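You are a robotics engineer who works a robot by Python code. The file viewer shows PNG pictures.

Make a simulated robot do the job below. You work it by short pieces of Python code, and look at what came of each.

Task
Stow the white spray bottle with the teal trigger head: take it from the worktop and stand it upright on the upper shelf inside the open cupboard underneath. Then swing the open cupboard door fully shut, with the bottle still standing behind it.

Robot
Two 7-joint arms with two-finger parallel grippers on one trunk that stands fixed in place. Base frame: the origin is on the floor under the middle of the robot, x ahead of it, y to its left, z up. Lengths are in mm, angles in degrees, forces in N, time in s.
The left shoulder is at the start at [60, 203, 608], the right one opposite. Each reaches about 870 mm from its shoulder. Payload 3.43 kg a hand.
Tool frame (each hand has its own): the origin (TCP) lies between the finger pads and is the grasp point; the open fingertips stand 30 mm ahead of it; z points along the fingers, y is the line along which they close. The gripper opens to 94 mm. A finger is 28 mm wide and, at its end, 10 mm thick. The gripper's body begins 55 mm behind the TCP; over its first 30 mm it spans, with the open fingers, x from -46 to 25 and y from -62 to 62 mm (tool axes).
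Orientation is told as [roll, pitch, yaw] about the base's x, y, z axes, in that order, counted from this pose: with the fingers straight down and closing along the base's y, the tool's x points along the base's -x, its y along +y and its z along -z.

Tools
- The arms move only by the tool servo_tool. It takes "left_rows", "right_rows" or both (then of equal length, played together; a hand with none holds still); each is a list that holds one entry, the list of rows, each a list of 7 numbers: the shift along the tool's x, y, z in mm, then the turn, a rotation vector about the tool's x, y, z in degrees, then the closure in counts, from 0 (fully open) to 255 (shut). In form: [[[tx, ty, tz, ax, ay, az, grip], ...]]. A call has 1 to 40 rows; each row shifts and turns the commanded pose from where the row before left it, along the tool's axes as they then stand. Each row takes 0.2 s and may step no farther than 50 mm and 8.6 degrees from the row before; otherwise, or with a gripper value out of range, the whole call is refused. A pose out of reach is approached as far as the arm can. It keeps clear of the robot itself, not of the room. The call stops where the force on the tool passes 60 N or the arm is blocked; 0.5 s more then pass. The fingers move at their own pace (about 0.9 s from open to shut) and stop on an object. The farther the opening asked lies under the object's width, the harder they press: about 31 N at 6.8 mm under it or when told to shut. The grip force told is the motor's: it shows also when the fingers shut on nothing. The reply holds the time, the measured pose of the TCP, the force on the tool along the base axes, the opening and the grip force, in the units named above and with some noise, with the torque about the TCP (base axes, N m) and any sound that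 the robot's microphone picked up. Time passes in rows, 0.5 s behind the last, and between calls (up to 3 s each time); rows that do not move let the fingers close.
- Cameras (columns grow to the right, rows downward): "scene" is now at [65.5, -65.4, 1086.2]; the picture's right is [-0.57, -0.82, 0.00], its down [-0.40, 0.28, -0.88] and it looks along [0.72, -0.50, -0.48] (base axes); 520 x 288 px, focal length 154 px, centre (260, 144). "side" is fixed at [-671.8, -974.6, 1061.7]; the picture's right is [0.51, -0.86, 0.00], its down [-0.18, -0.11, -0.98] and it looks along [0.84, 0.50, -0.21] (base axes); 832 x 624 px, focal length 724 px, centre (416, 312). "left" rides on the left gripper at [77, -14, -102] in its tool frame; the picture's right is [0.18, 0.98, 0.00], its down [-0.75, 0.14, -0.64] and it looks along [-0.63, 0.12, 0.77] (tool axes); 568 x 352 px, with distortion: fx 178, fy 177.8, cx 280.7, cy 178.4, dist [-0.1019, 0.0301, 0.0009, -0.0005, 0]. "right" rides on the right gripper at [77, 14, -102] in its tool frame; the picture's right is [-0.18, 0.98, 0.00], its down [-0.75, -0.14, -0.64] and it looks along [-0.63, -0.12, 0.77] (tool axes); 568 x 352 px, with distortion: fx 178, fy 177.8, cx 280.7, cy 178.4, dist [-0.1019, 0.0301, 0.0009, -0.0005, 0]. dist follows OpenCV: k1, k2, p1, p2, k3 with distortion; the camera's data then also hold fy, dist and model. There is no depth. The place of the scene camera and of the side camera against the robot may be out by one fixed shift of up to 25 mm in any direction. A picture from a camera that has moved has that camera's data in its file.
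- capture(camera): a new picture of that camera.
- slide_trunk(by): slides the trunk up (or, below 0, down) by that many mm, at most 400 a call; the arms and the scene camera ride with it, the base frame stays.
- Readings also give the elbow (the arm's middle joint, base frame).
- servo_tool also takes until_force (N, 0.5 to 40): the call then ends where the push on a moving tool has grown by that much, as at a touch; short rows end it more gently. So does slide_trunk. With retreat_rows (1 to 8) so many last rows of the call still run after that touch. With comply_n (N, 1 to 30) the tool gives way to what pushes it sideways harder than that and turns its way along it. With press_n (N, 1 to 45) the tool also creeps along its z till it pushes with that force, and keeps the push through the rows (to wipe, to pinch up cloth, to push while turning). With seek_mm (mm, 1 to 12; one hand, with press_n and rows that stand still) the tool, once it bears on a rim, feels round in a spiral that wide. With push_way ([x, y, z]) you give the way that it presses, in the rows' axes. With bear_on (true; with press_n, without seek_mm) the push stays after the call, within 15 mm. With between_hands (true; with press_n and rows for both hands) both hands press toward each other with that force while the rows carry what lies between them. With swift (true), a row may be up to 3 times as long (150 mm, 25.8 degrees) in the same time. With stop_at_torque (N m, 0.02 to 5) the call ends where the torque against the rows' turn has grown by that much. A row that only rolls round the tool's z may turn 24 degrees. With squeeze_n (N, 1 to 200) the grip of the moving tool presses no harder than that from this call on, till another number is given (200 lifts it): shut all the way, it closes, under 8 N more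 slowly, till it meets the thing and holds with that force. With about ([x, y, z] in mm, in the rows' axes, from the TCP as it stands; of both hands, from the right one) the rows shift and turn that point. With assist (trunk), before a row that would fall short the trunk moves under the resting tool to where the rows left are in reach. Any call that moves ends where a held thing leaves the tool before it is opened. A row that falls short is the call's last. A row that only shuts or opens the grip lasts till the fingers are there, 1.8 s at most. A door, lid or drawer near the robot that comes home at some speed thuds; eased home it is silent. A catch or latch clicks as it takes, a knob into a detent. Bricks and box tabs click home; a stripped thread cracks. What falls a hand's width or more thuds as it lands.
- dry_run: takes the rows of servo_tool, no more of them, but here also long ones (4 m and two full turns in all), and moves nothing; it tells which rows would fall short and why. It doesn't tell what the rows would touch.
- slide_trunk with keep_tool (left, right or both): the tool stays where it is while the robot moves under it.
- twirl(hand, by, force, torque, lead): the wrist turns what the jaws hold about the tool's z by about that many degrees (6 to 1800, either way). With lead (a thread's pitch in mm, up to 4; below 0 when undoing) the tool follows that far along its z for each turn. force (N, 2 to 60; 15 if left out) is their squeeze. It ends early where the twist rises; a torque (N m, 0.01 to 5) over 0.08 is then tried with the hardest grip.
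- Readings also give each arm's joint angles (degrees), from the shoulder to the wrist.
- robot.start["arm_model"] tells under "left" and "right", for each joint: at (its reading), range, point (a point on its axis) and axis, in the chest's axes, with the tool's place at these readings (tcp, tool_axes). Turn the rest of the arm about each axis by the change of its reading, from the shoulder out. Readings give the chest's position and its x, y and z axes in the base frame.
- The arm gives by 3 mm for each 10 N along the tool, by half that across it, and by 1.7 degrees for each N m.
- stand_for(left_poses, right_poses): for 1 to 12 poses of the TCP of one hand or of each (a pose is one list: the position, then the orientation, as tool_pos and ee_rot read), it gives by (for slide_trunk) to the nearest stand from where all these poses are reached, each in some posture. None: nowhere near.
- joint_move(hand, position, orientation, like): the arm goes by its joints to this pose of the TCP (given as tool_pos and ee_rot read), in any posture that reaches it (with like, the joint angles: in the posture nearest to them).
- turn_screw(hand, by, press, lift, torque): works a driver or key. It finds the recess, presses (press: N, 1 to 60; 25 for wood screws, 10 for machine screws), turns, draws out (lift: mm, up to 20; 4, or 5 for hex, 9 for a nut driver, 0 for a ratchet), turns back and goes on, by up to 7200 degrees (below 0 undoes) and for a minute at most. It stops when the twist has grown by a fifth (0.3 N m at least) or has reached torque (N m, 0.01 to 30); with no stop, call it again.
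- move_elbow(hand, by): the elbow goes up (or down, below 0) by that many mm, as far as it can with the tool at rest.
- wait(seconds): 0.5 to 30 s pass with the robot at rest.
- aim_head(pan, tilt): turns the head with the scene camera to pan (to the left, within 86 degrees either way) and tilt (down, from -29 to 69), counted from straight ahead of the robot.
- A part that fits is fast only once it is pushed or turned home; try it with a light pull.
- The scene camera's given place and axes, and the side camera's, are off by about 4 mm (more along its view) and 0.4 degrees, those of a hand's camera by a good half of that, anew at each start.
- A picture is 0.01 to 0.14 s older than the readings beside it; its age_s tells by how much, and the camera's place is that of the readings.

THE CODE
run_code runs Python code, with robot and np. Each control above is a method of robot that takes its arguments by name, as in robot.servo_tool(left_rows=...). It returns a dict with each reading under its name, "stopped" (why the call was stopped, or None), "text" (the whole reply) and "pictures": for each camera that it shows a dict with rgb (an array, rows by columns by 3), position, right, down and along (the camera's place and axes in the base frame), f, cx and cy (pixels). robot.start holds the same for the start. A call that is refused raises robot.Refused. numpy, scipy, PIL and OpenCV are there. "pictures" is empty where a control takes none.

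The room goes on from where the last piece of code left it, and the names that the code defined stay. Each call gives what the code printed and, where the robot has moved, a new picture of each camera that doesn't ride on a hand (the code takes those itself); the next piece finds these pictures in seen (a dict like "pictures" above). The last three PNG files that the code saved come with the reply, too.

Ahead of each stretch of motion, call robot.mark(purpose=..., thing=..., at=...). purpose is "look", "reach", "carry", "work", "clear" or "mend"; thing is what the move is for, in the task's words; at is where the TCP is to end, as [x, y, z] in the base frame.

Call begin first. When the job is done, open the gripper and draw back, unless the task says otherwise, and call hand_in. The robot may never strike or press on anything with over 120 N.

Request:
begin()

```text
The code runs in /workdir/runs/start0.
clock: 0.0
left_tool_pos: [424.0, 203.3, 856.0]
left_ee_rot: [0.0, 0.2, 0.0]
left_wrist_force: [-0.5, 0.0, -0.3]
left_ft_torque: [0.01, 0.01, 0.01]
left_gripper_width: 94.0
left_gripper_force: 0.0
left_joint angles: [-22.0, 9.1, 1.5, 70.3, -19.6, 107.9, 18.7]
left_elbow: [140.6, 284.5, 934.5]
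right_tool_pos: [424.0, -201.9, 857.4]
right_ee_rot: [-0.1, 0.1, -0.1]
right_wrist_force: [-0.3, -0.2, -0.6]
right_ft_torque: [0.0, 0.02, -0.02]
right_gripper_width: 93.8
right_gripper_force: 0.1
right_joint angles: [-9.8, 9.4, 16.6, 70.2, -21.8, 108.7, 20.9]
right_elbow: [147.9, -292.3, 928.2]
trunk travel left (down, up): [-163.0, 87.0]
chest position: [1.5, -0.2, 606.9]
chest axes: [[1.0, 0.0, -0.0019], [0.0, 1.0, 0.0], [0.0019, 0.0, 1.0]]
head pan, tilt: [-35.0, 28.7]
at 0 s; pictures: scene, side
```

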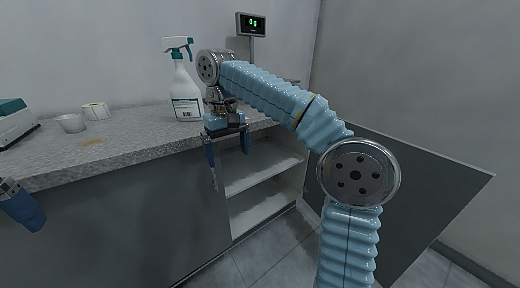

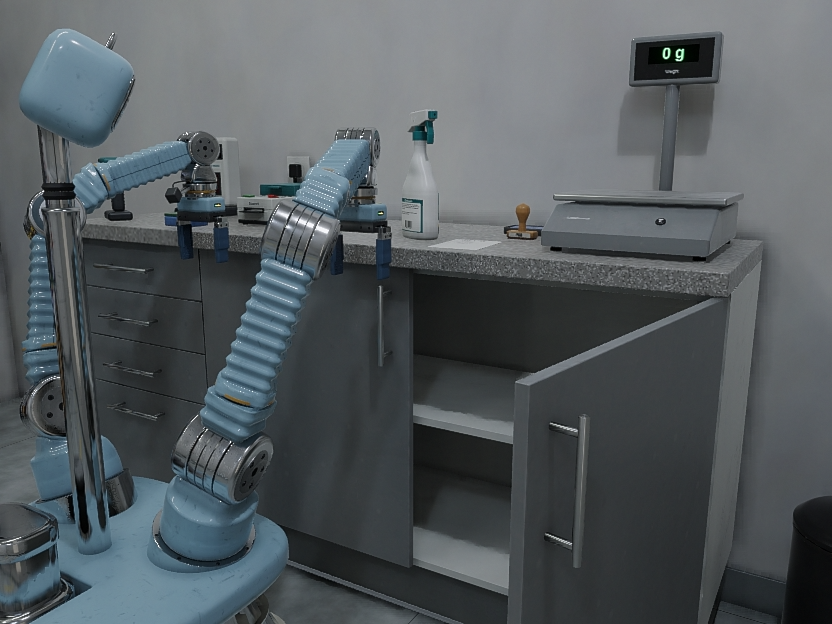

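```python
import json
from PIL import Image
print(robot.start.keys())
print(robot.start['arm_model'])
P={}
for c in ['scene','side','left','right']:
    r=robot.capture(camera=c)
    p=r['pictures'][c]
    P[c]=p
    print(c,{k:v for k,v in p.items() if k!='rgb'})
def sv(p,name,s=2,box=None):
    im=Image.fromarray(np.asarray(p['rgb']).astype(np.uint8))
    if box: im=im.crop(box)
    im=im.resize((int(im.width*s),int(im.height*s)),Image.LANCZOS); im.save(name)
sv(P['scene'],'scene.png',3); sv(P['side'],'side.png',2); sv(P['right'],'right.png',2)
```

```text
dict_keys(['stopped', 'text', 'clock', 'left_tool_pos', 'left_ee_rot', 'left_wrist_force', 'left_ft_torque', 'left_gripper_width', 'left_gripper_force', 'left_joint angles', 'left_elbow', 'right_tool_pos', 'right_ee_rot', 'right_wrist_force', 'right_ft_torque', 'right_gripper_width', 'right_gripper_force', 'right_joint angles', 'right_elbow', 'trunk travel left (down, up)', 'chest position', 'chest axes', 'head pan, tilt', 'pictures', 'arm_model'])
{'left': {'at': [-22.03, 9.09, 1.52, 70.29, -19.56, 107.85, 18.68], 'range': [[-129.0, 129.0], [-84.0, 118.0], [-147.0, 147.0], [2.0, 147.0], [-164.0, 164.0], [-115.0, 115.0], [-172.0, 172.0]], 'point': [[59.1, 147.3, -150.9], [58.8, 202.8, 1.2], [73.7, 232.0, 98.8], [141.5, 284.4, 326.2], [226.6, 268.5, 390.3], [420.7, 202.8, 456.9], [420.9, 202.8, 386.9]], 'axis': [[-0.0018, 0.3429, 0.9394], [0.3758, 0.8708, -0.3172], [-0.1446, -0.283, -0.9482], [0.4, 0.8598, -0.3176], [-0.9008, 0.3048, -0.3093], [0.3202, 0.9473, 0.0009], [-0.003, 0.0, 1.0]], 'slides': [False, False, False, False, False, False, False], 'tcp': [421.3, 202.8, 251.9], 'tool_axes': [[-1.0, 0.0, -0.003], [0.0, 1.0, 0.0], [0.003, 0.0, -1.0]]}, 'right': {'at': [-9.79, 9.41, 16.62, 70.16, -21.76, 108.73, 20.86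], 'range': [[-129.0, 129.0], [-84.0, 118.0], [-147.0, 147.0], [2.0, 147.0], [-164.0, 164.0], [-115.0, 115.0], [-172.0, 172.0]], 'point': [[59.1, -147.3, -150.9], [58.8, -202.8, 1.2], [75.2, -234.9, 97.6], [145.7, -292.8, 322.9], [230.0, -275.3, 387.8], [420.5, -202.9, 457.5], [420.7, -202.9, 387.5]], 'axis': [[0.0018, 0.3429, -0.9394], [-0.1707, 0.9257, 0.3375], [0.1594, -0.3121, 0.9366], [-0.4417, 0.8259, 0.3504], [0.8846, 0.3358, 0.3237], [-0.3548, 0.935, -0.0005], [0.0028, 0.0006, -1.0]], 'slides': [False, False, False, False, False, False, False], 'tcp': [421.1, -202.8, 252.5], 'tool_axes': [[-1.0, 0.0014, -0.0028], [0.0014, 1.0, 0.0006], [0.0028, 0.0006, -1.0]]}}
scene {'position': array([  65.5,  -65.4, 1086.2]), 'right': array([-0.5731, -0.8195,  0.0011]), 'down': array([-0.3956,  0.2755, -0.8761]), 'along': array([ 0.7177, -0.5026, -0.4821]), 'f': 154.4, 'cx': 260.0, 'cy': 144.0, 'age_s': 0.025}
side {'position': array([-671.8, -974.6, 1061.7]), 'right': array([ 0.5101, -0.8601,  0.    ]), 'down': array([-0.184 , -0.1091, -0.9769]), 'along': array([ 0.8402,  0.4983, -0.2139]), 'f': 723.7, 'cx': 416.0, 'cy': 312.0, 'age_s': 0.053}
left {'position': array([348. , 188.7, 958.7]), 'right': array([-1.851e-01,  9.827e-01,  3.000e-04]), 'down': array([0.754 , 0.1418, 0.6414]), 'along': array([ 0.6302,  0.119 , -0.7673]), 'f': 178.0, 'cx': 280.7, 'cy': 178.4, 'fy': 177.8, 'dist': array([-0.1019,  0.0301,  0.0009, -0.0005,  0.    ]), 'model': 'radial', 'age_s': 0.047}
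right {'position': array([ 347.9, -188.1,  958.1]), 'right': array([1.852e-01, 9.827e-01, 4.000e-04]), 'down': array([ 0.7533, -0.1422,  0.6421]), 'along': array([ 0.631 , -0.1185, -0.7666]), 'f': 178.0, 'cx': 280.7, 'cy': 178.4, 'fy': 177.8, 'dist': array([-0.1019,  0.0301,  0.0009, -0.0005,  0.    ]), 'model': 'radial', 'age_s': 0.029}
at 0 s; pictures: scene.png, side.png, right.png
```

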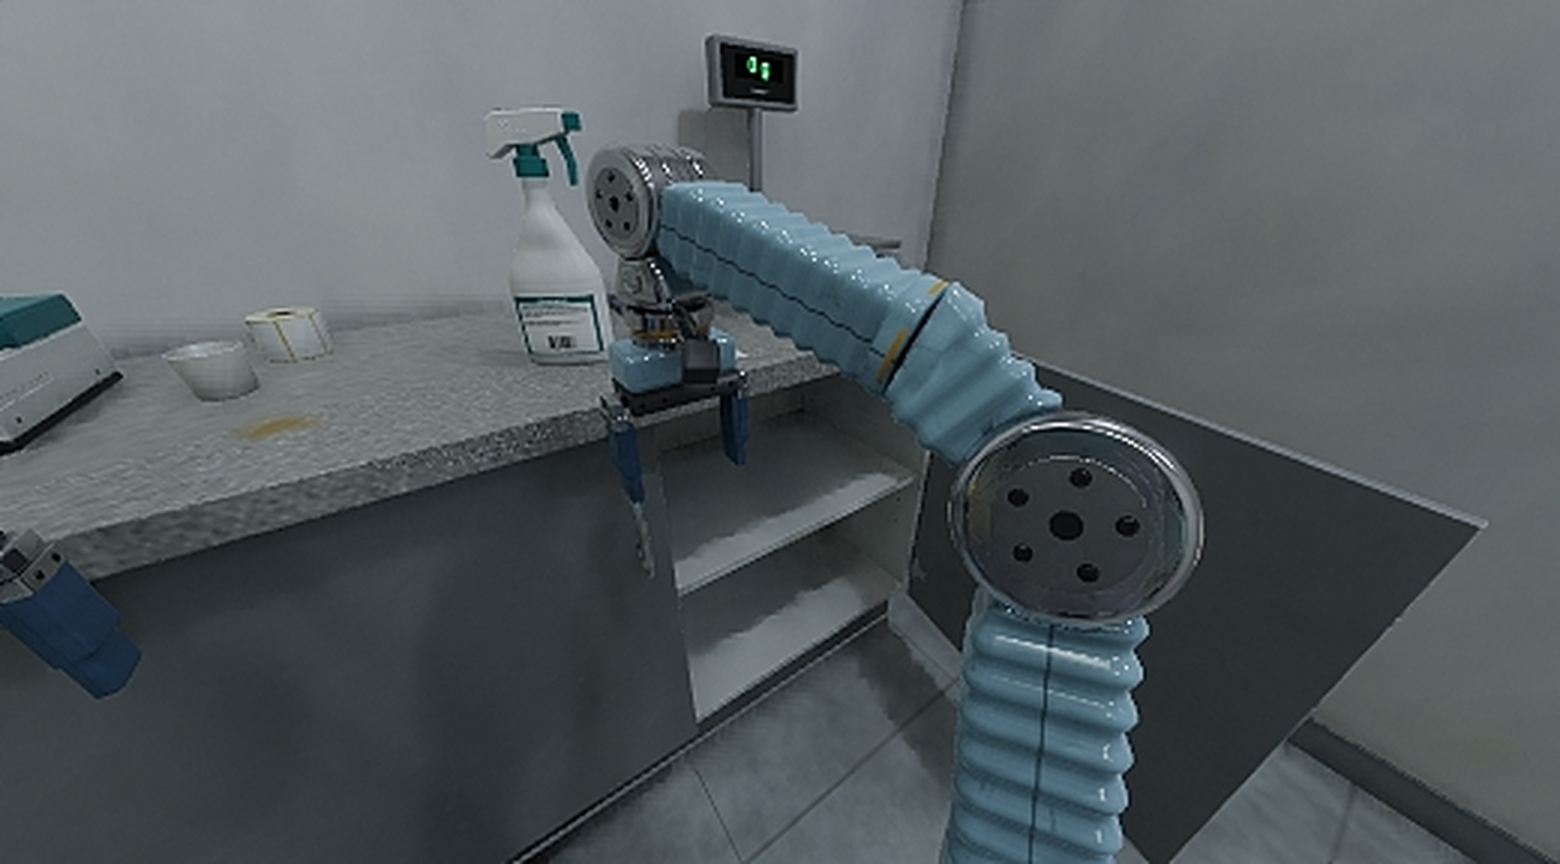

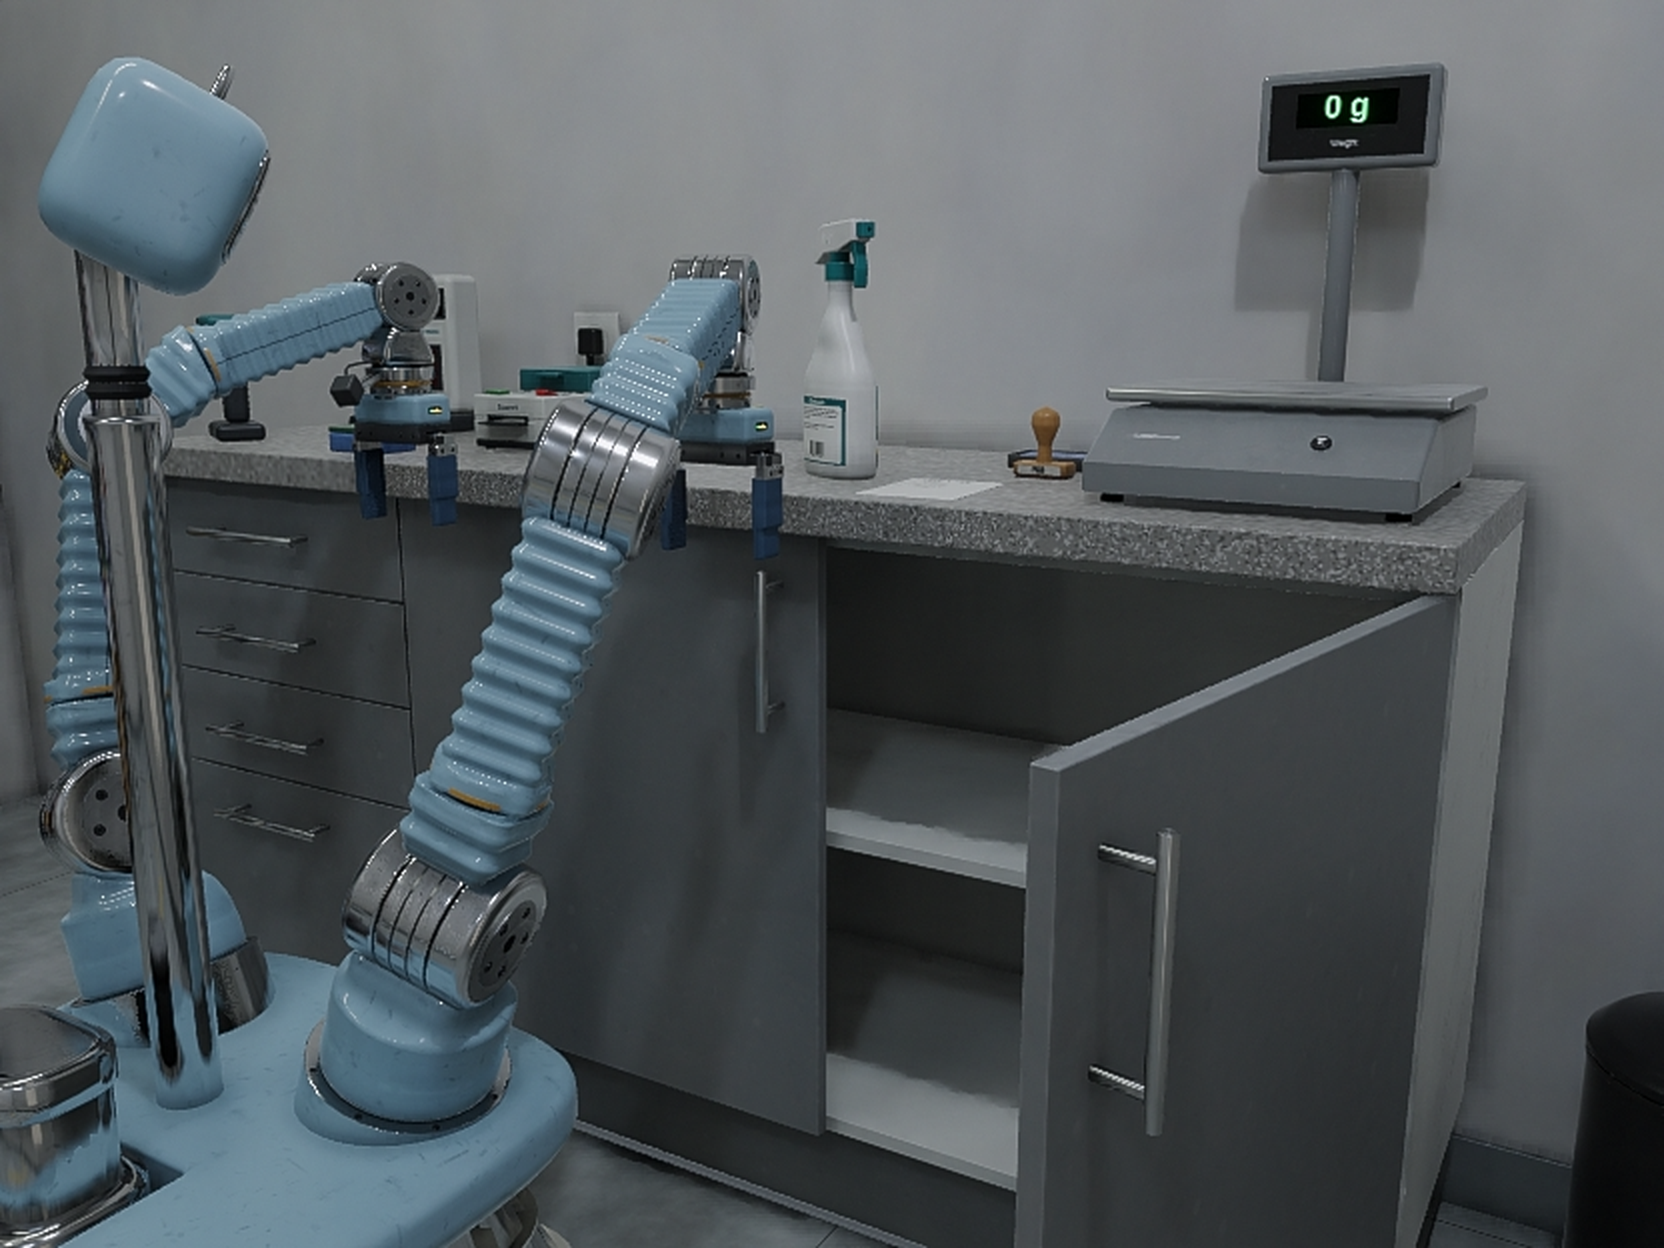

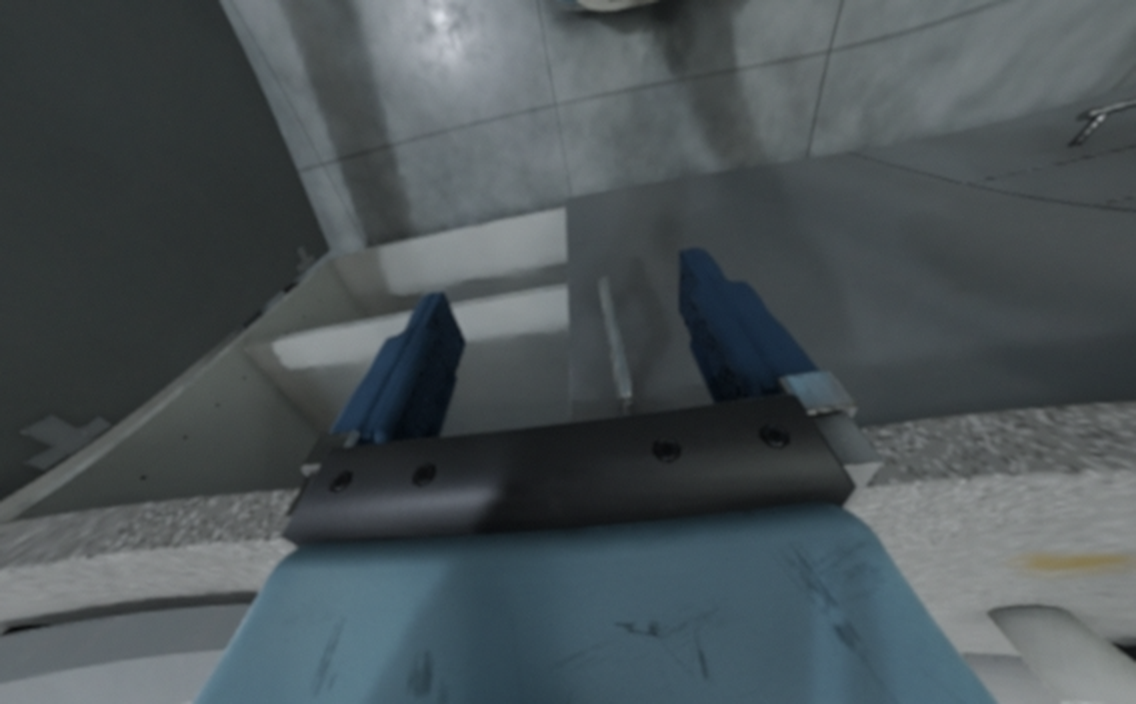

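```python
from PIL import ImageDraw
def avg(c,n=6):
    ps=[robot.capture(camera=c)['pictures'][c] for _ in range(n)]
    p=dict(ps[-1]); p['rgb']=np.mean([q['rgb'] for q in ps],0); return p
def zoom(p,name,box,s,step=10,gain=1.0):
    a=np.clip(np.asarray(p['rgb'],float)*gain,0,255).astype(np.uint8)
    im=Image.fromarray(a).crop(box); im=im.resize((im.width*s,im.height*s),Image.BICUBIC)
    d=ImageDraw.Draw(im)
    for x in range((box[0]//step+1)*step,box[2],step):
        X=(x-box[0])*s
        d.line([(X,0),(X,8)],fill=(255,255,0)); d.text((X+2,8),str(x),fill=(255,255,0))
        for y in range((box[1]//step+1)*step,box[3],step):
            Y=(y-box[1])*s; d.ellipse([X-1,Y-1,X+1,Y+1],fill=(255,0,0))
    for y in range((box[1]//step+1)*step,box[3],step):
        Y=(y-box[1])*s
        d.line([(0,Y),(8,Y)],fill=(255,255,0)); d.text((10,Y-5),str(y),fill=(255,255,0))
    im.save(name)
for c in P: P[c]=avg(c)
zoom(P['scene'],'a.png',(140,20,260,140),8)
zoom(P['side'],'b.png',(360,95,520,275),6)
zoom(P['scene'],'c.png',(190,110,340,270),7,gain=1.5)
print(robot.capture(camera='side')['clock'] if 'clock' in robot.capture(camera='side') else robot.capture(camera='side').keys())
```

```text
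dict_keys(['stopped', 'text', 'taken', 'pictures'])
at 0 s; pictures: a.png, b.png, c.png
```

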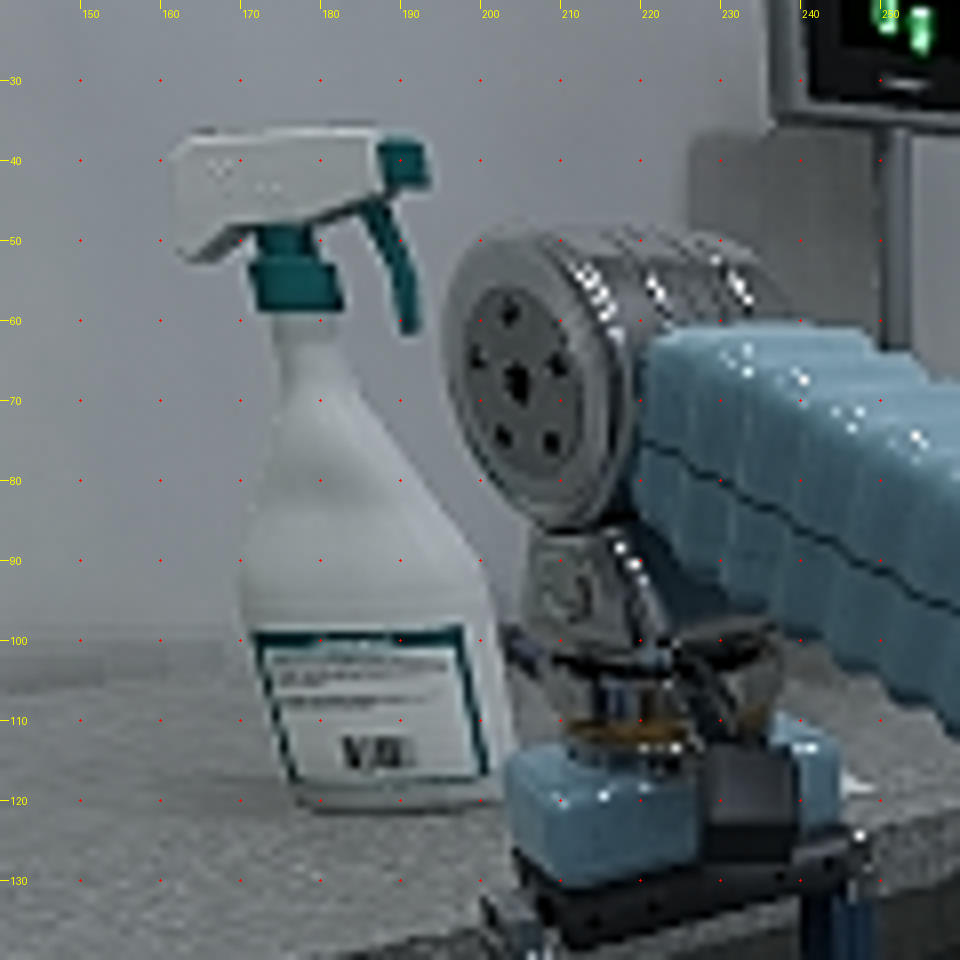

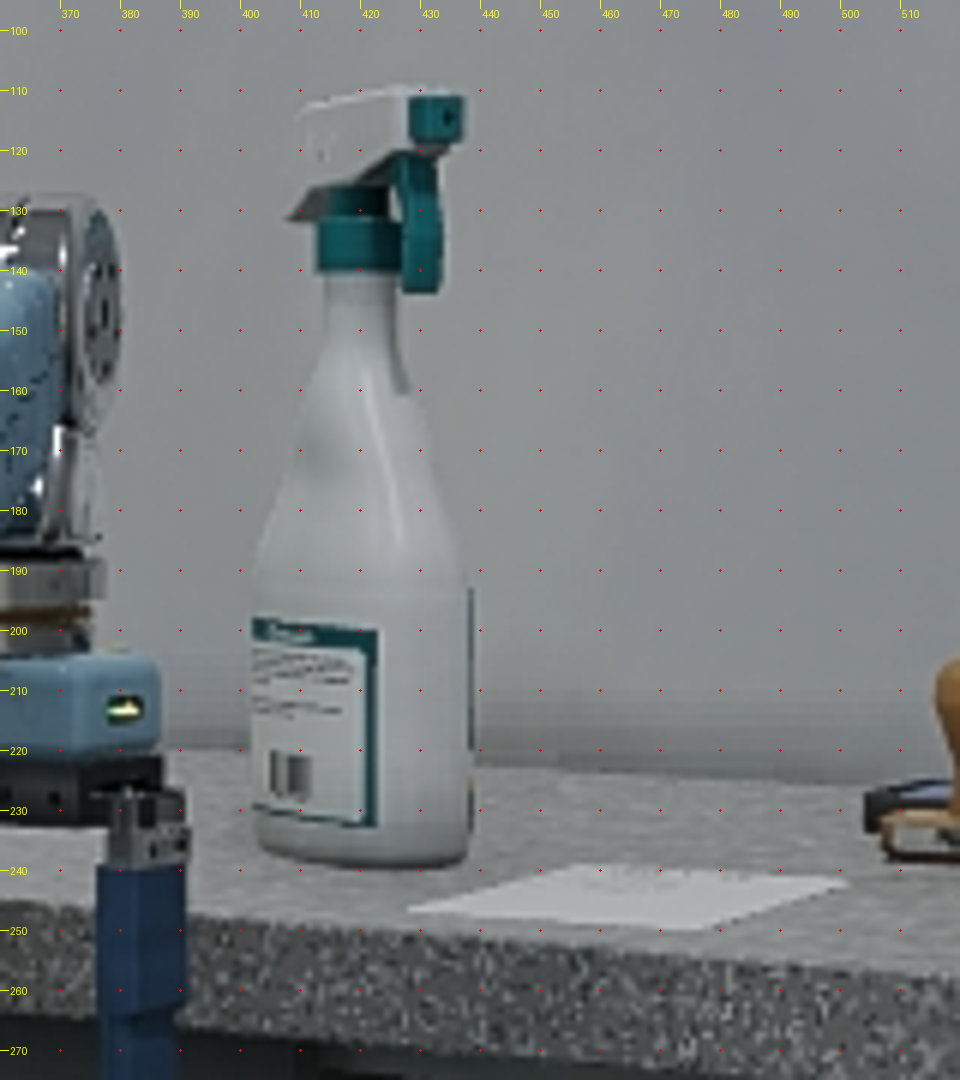

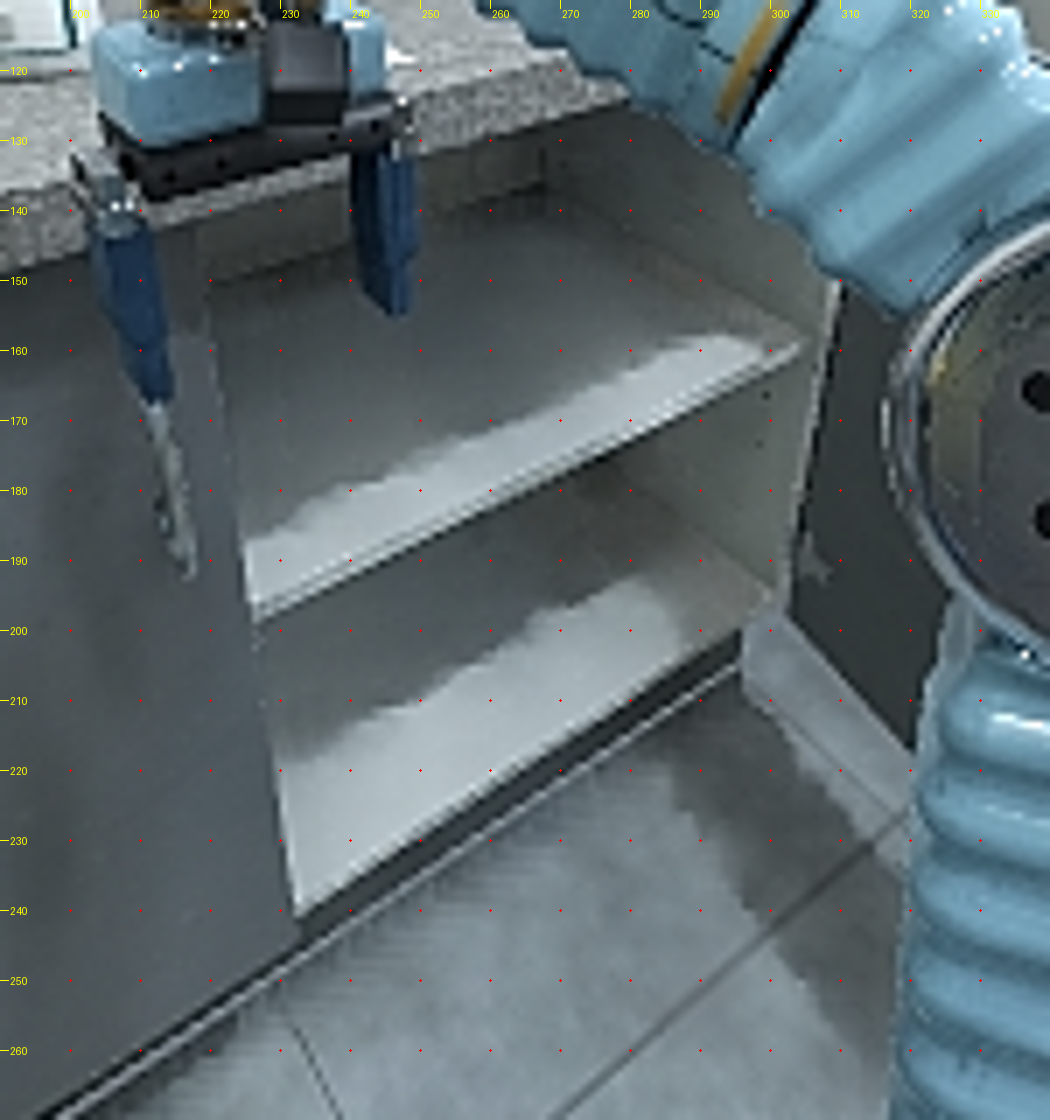

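```python
zoom(P['side'],'a.png',(360,250,620,624),4,20,gain=1.6)
zoom(P['side'],'b.png',(600,220,832,624),4,20,gain=1.6)
zoom(P['right'],'c.png',(0,0,568,352),3,20,gain=1.4)
```

```text
at 0 s; pictures: a.png, b.png, c.png
```

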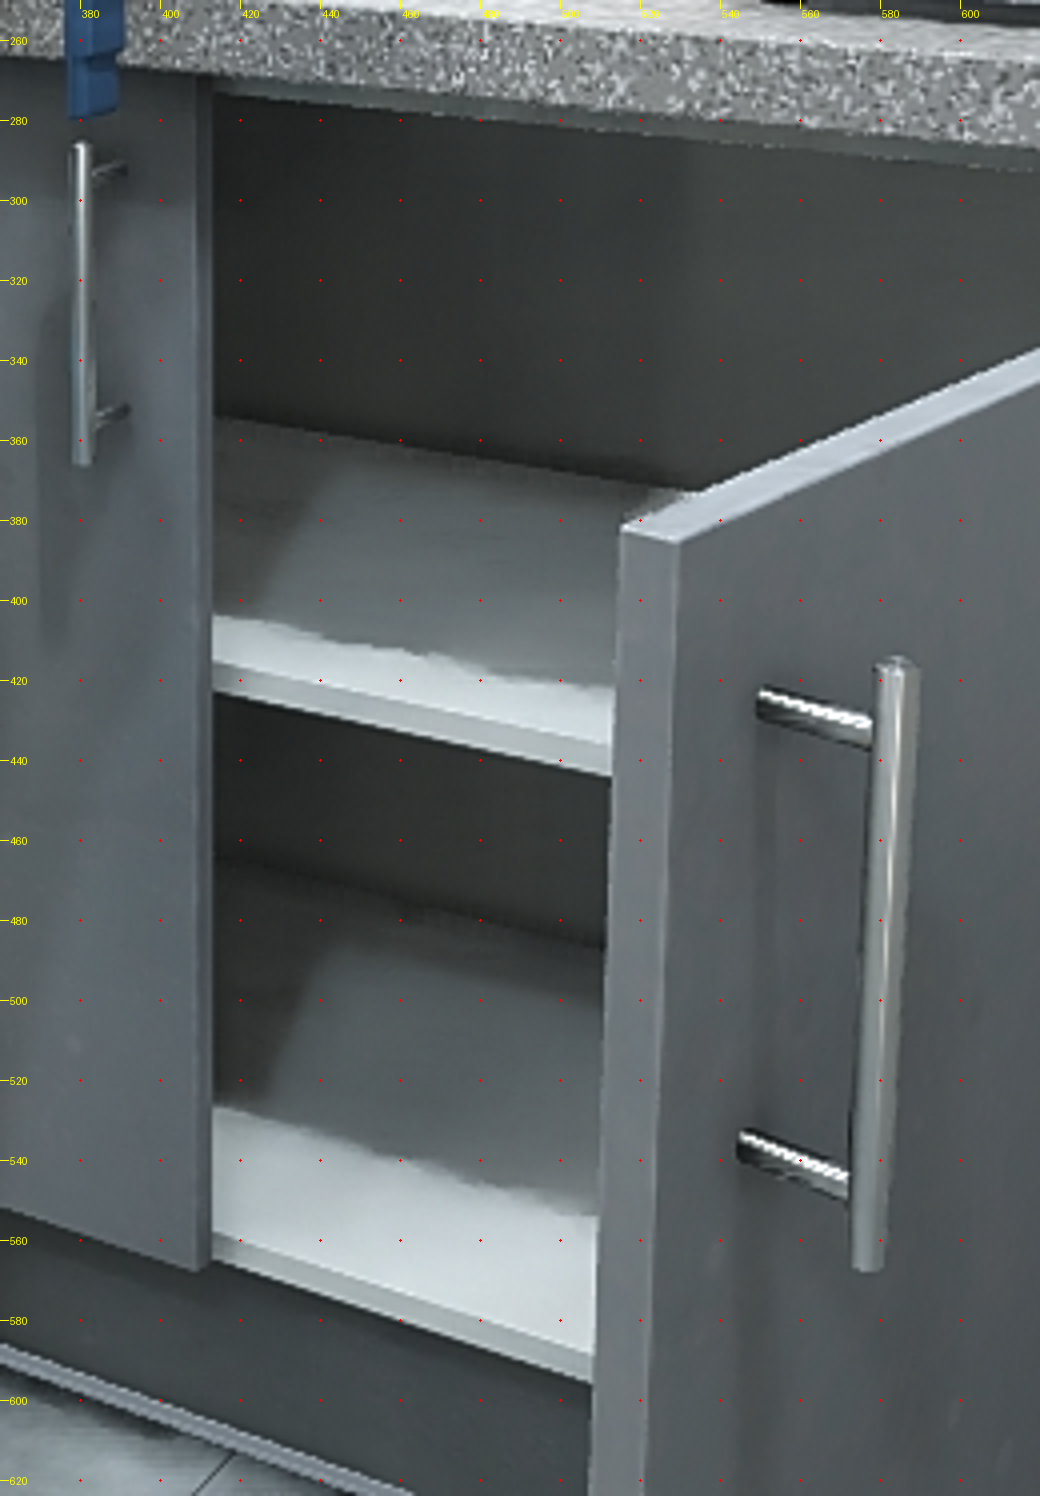

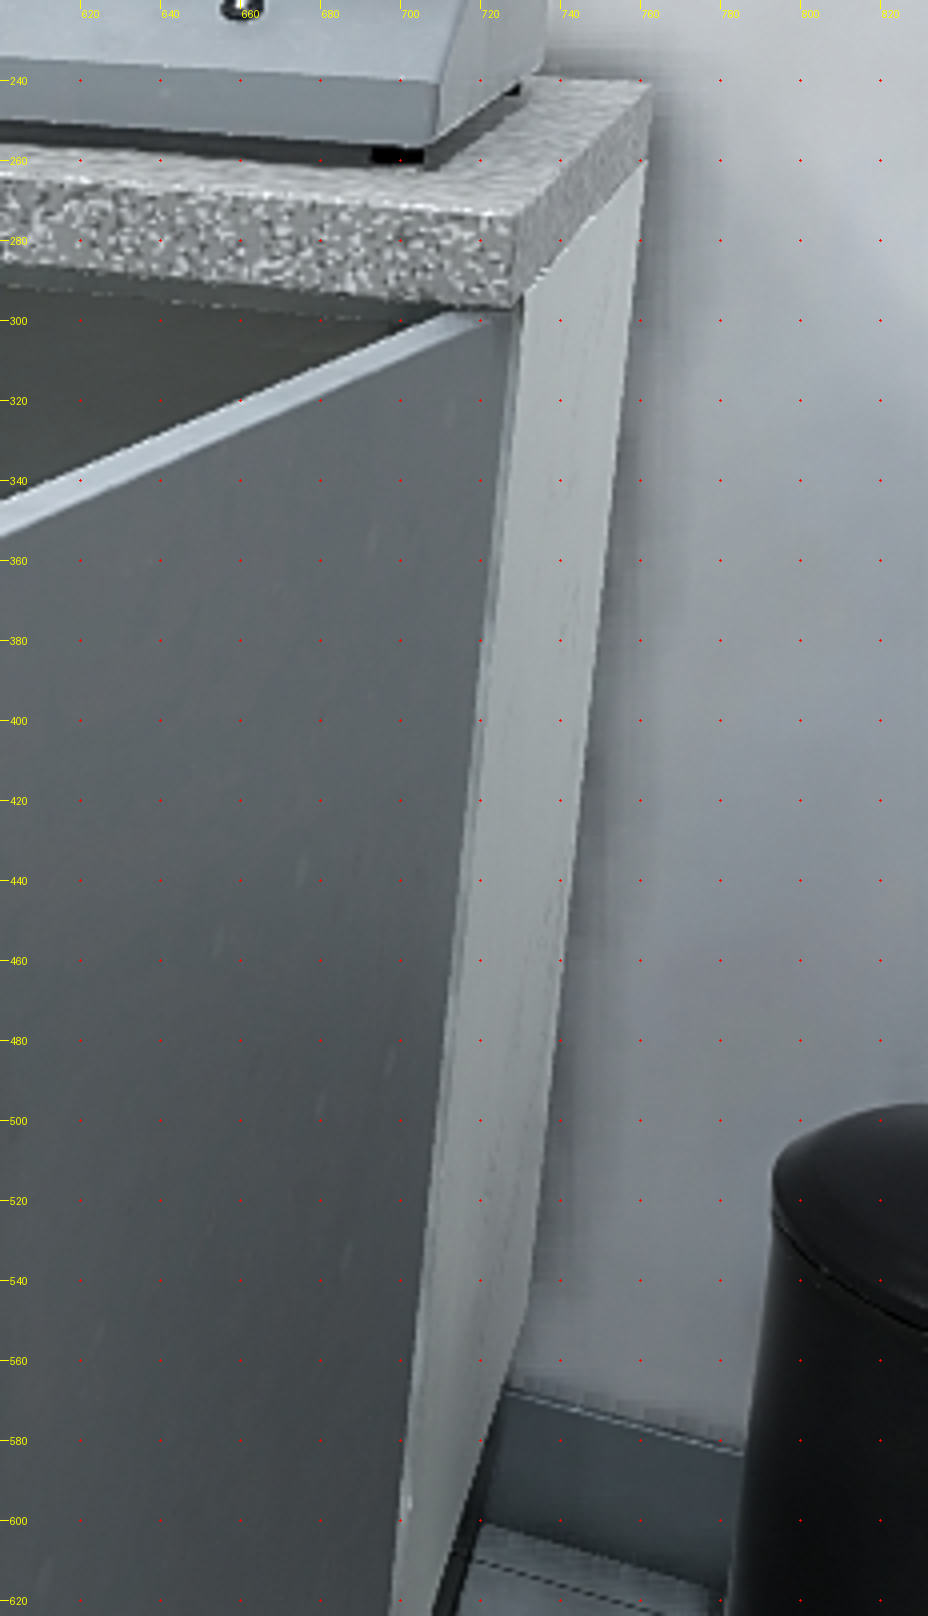

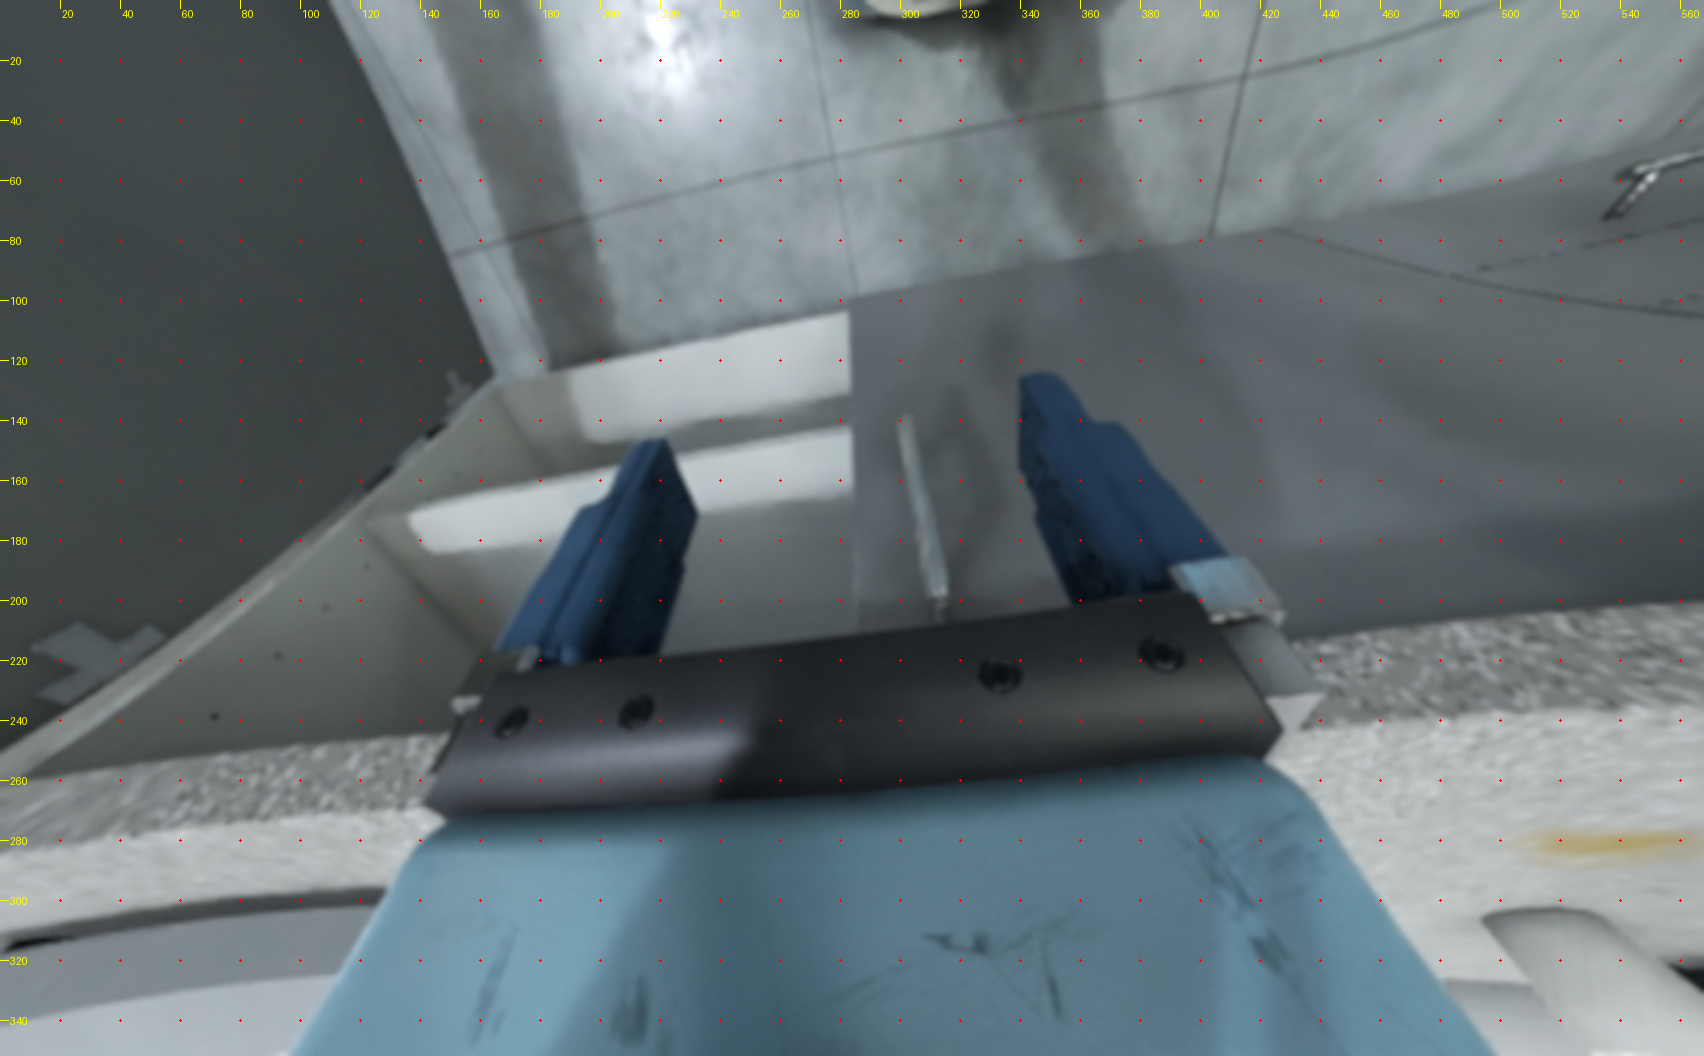

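```python
zoom(P['left'],'a.png',(0,0,568,352),3,20,gain=1.4)
zoom(P['scene'],'b.png',(320,90,520,288),6,10,gain=1.6)
zoom(P['side'],'c.png',(150,170,410,300),6,10,gain=1.6)
```

```text
at 0 s; pictures: a.png, b.png, c.png
```

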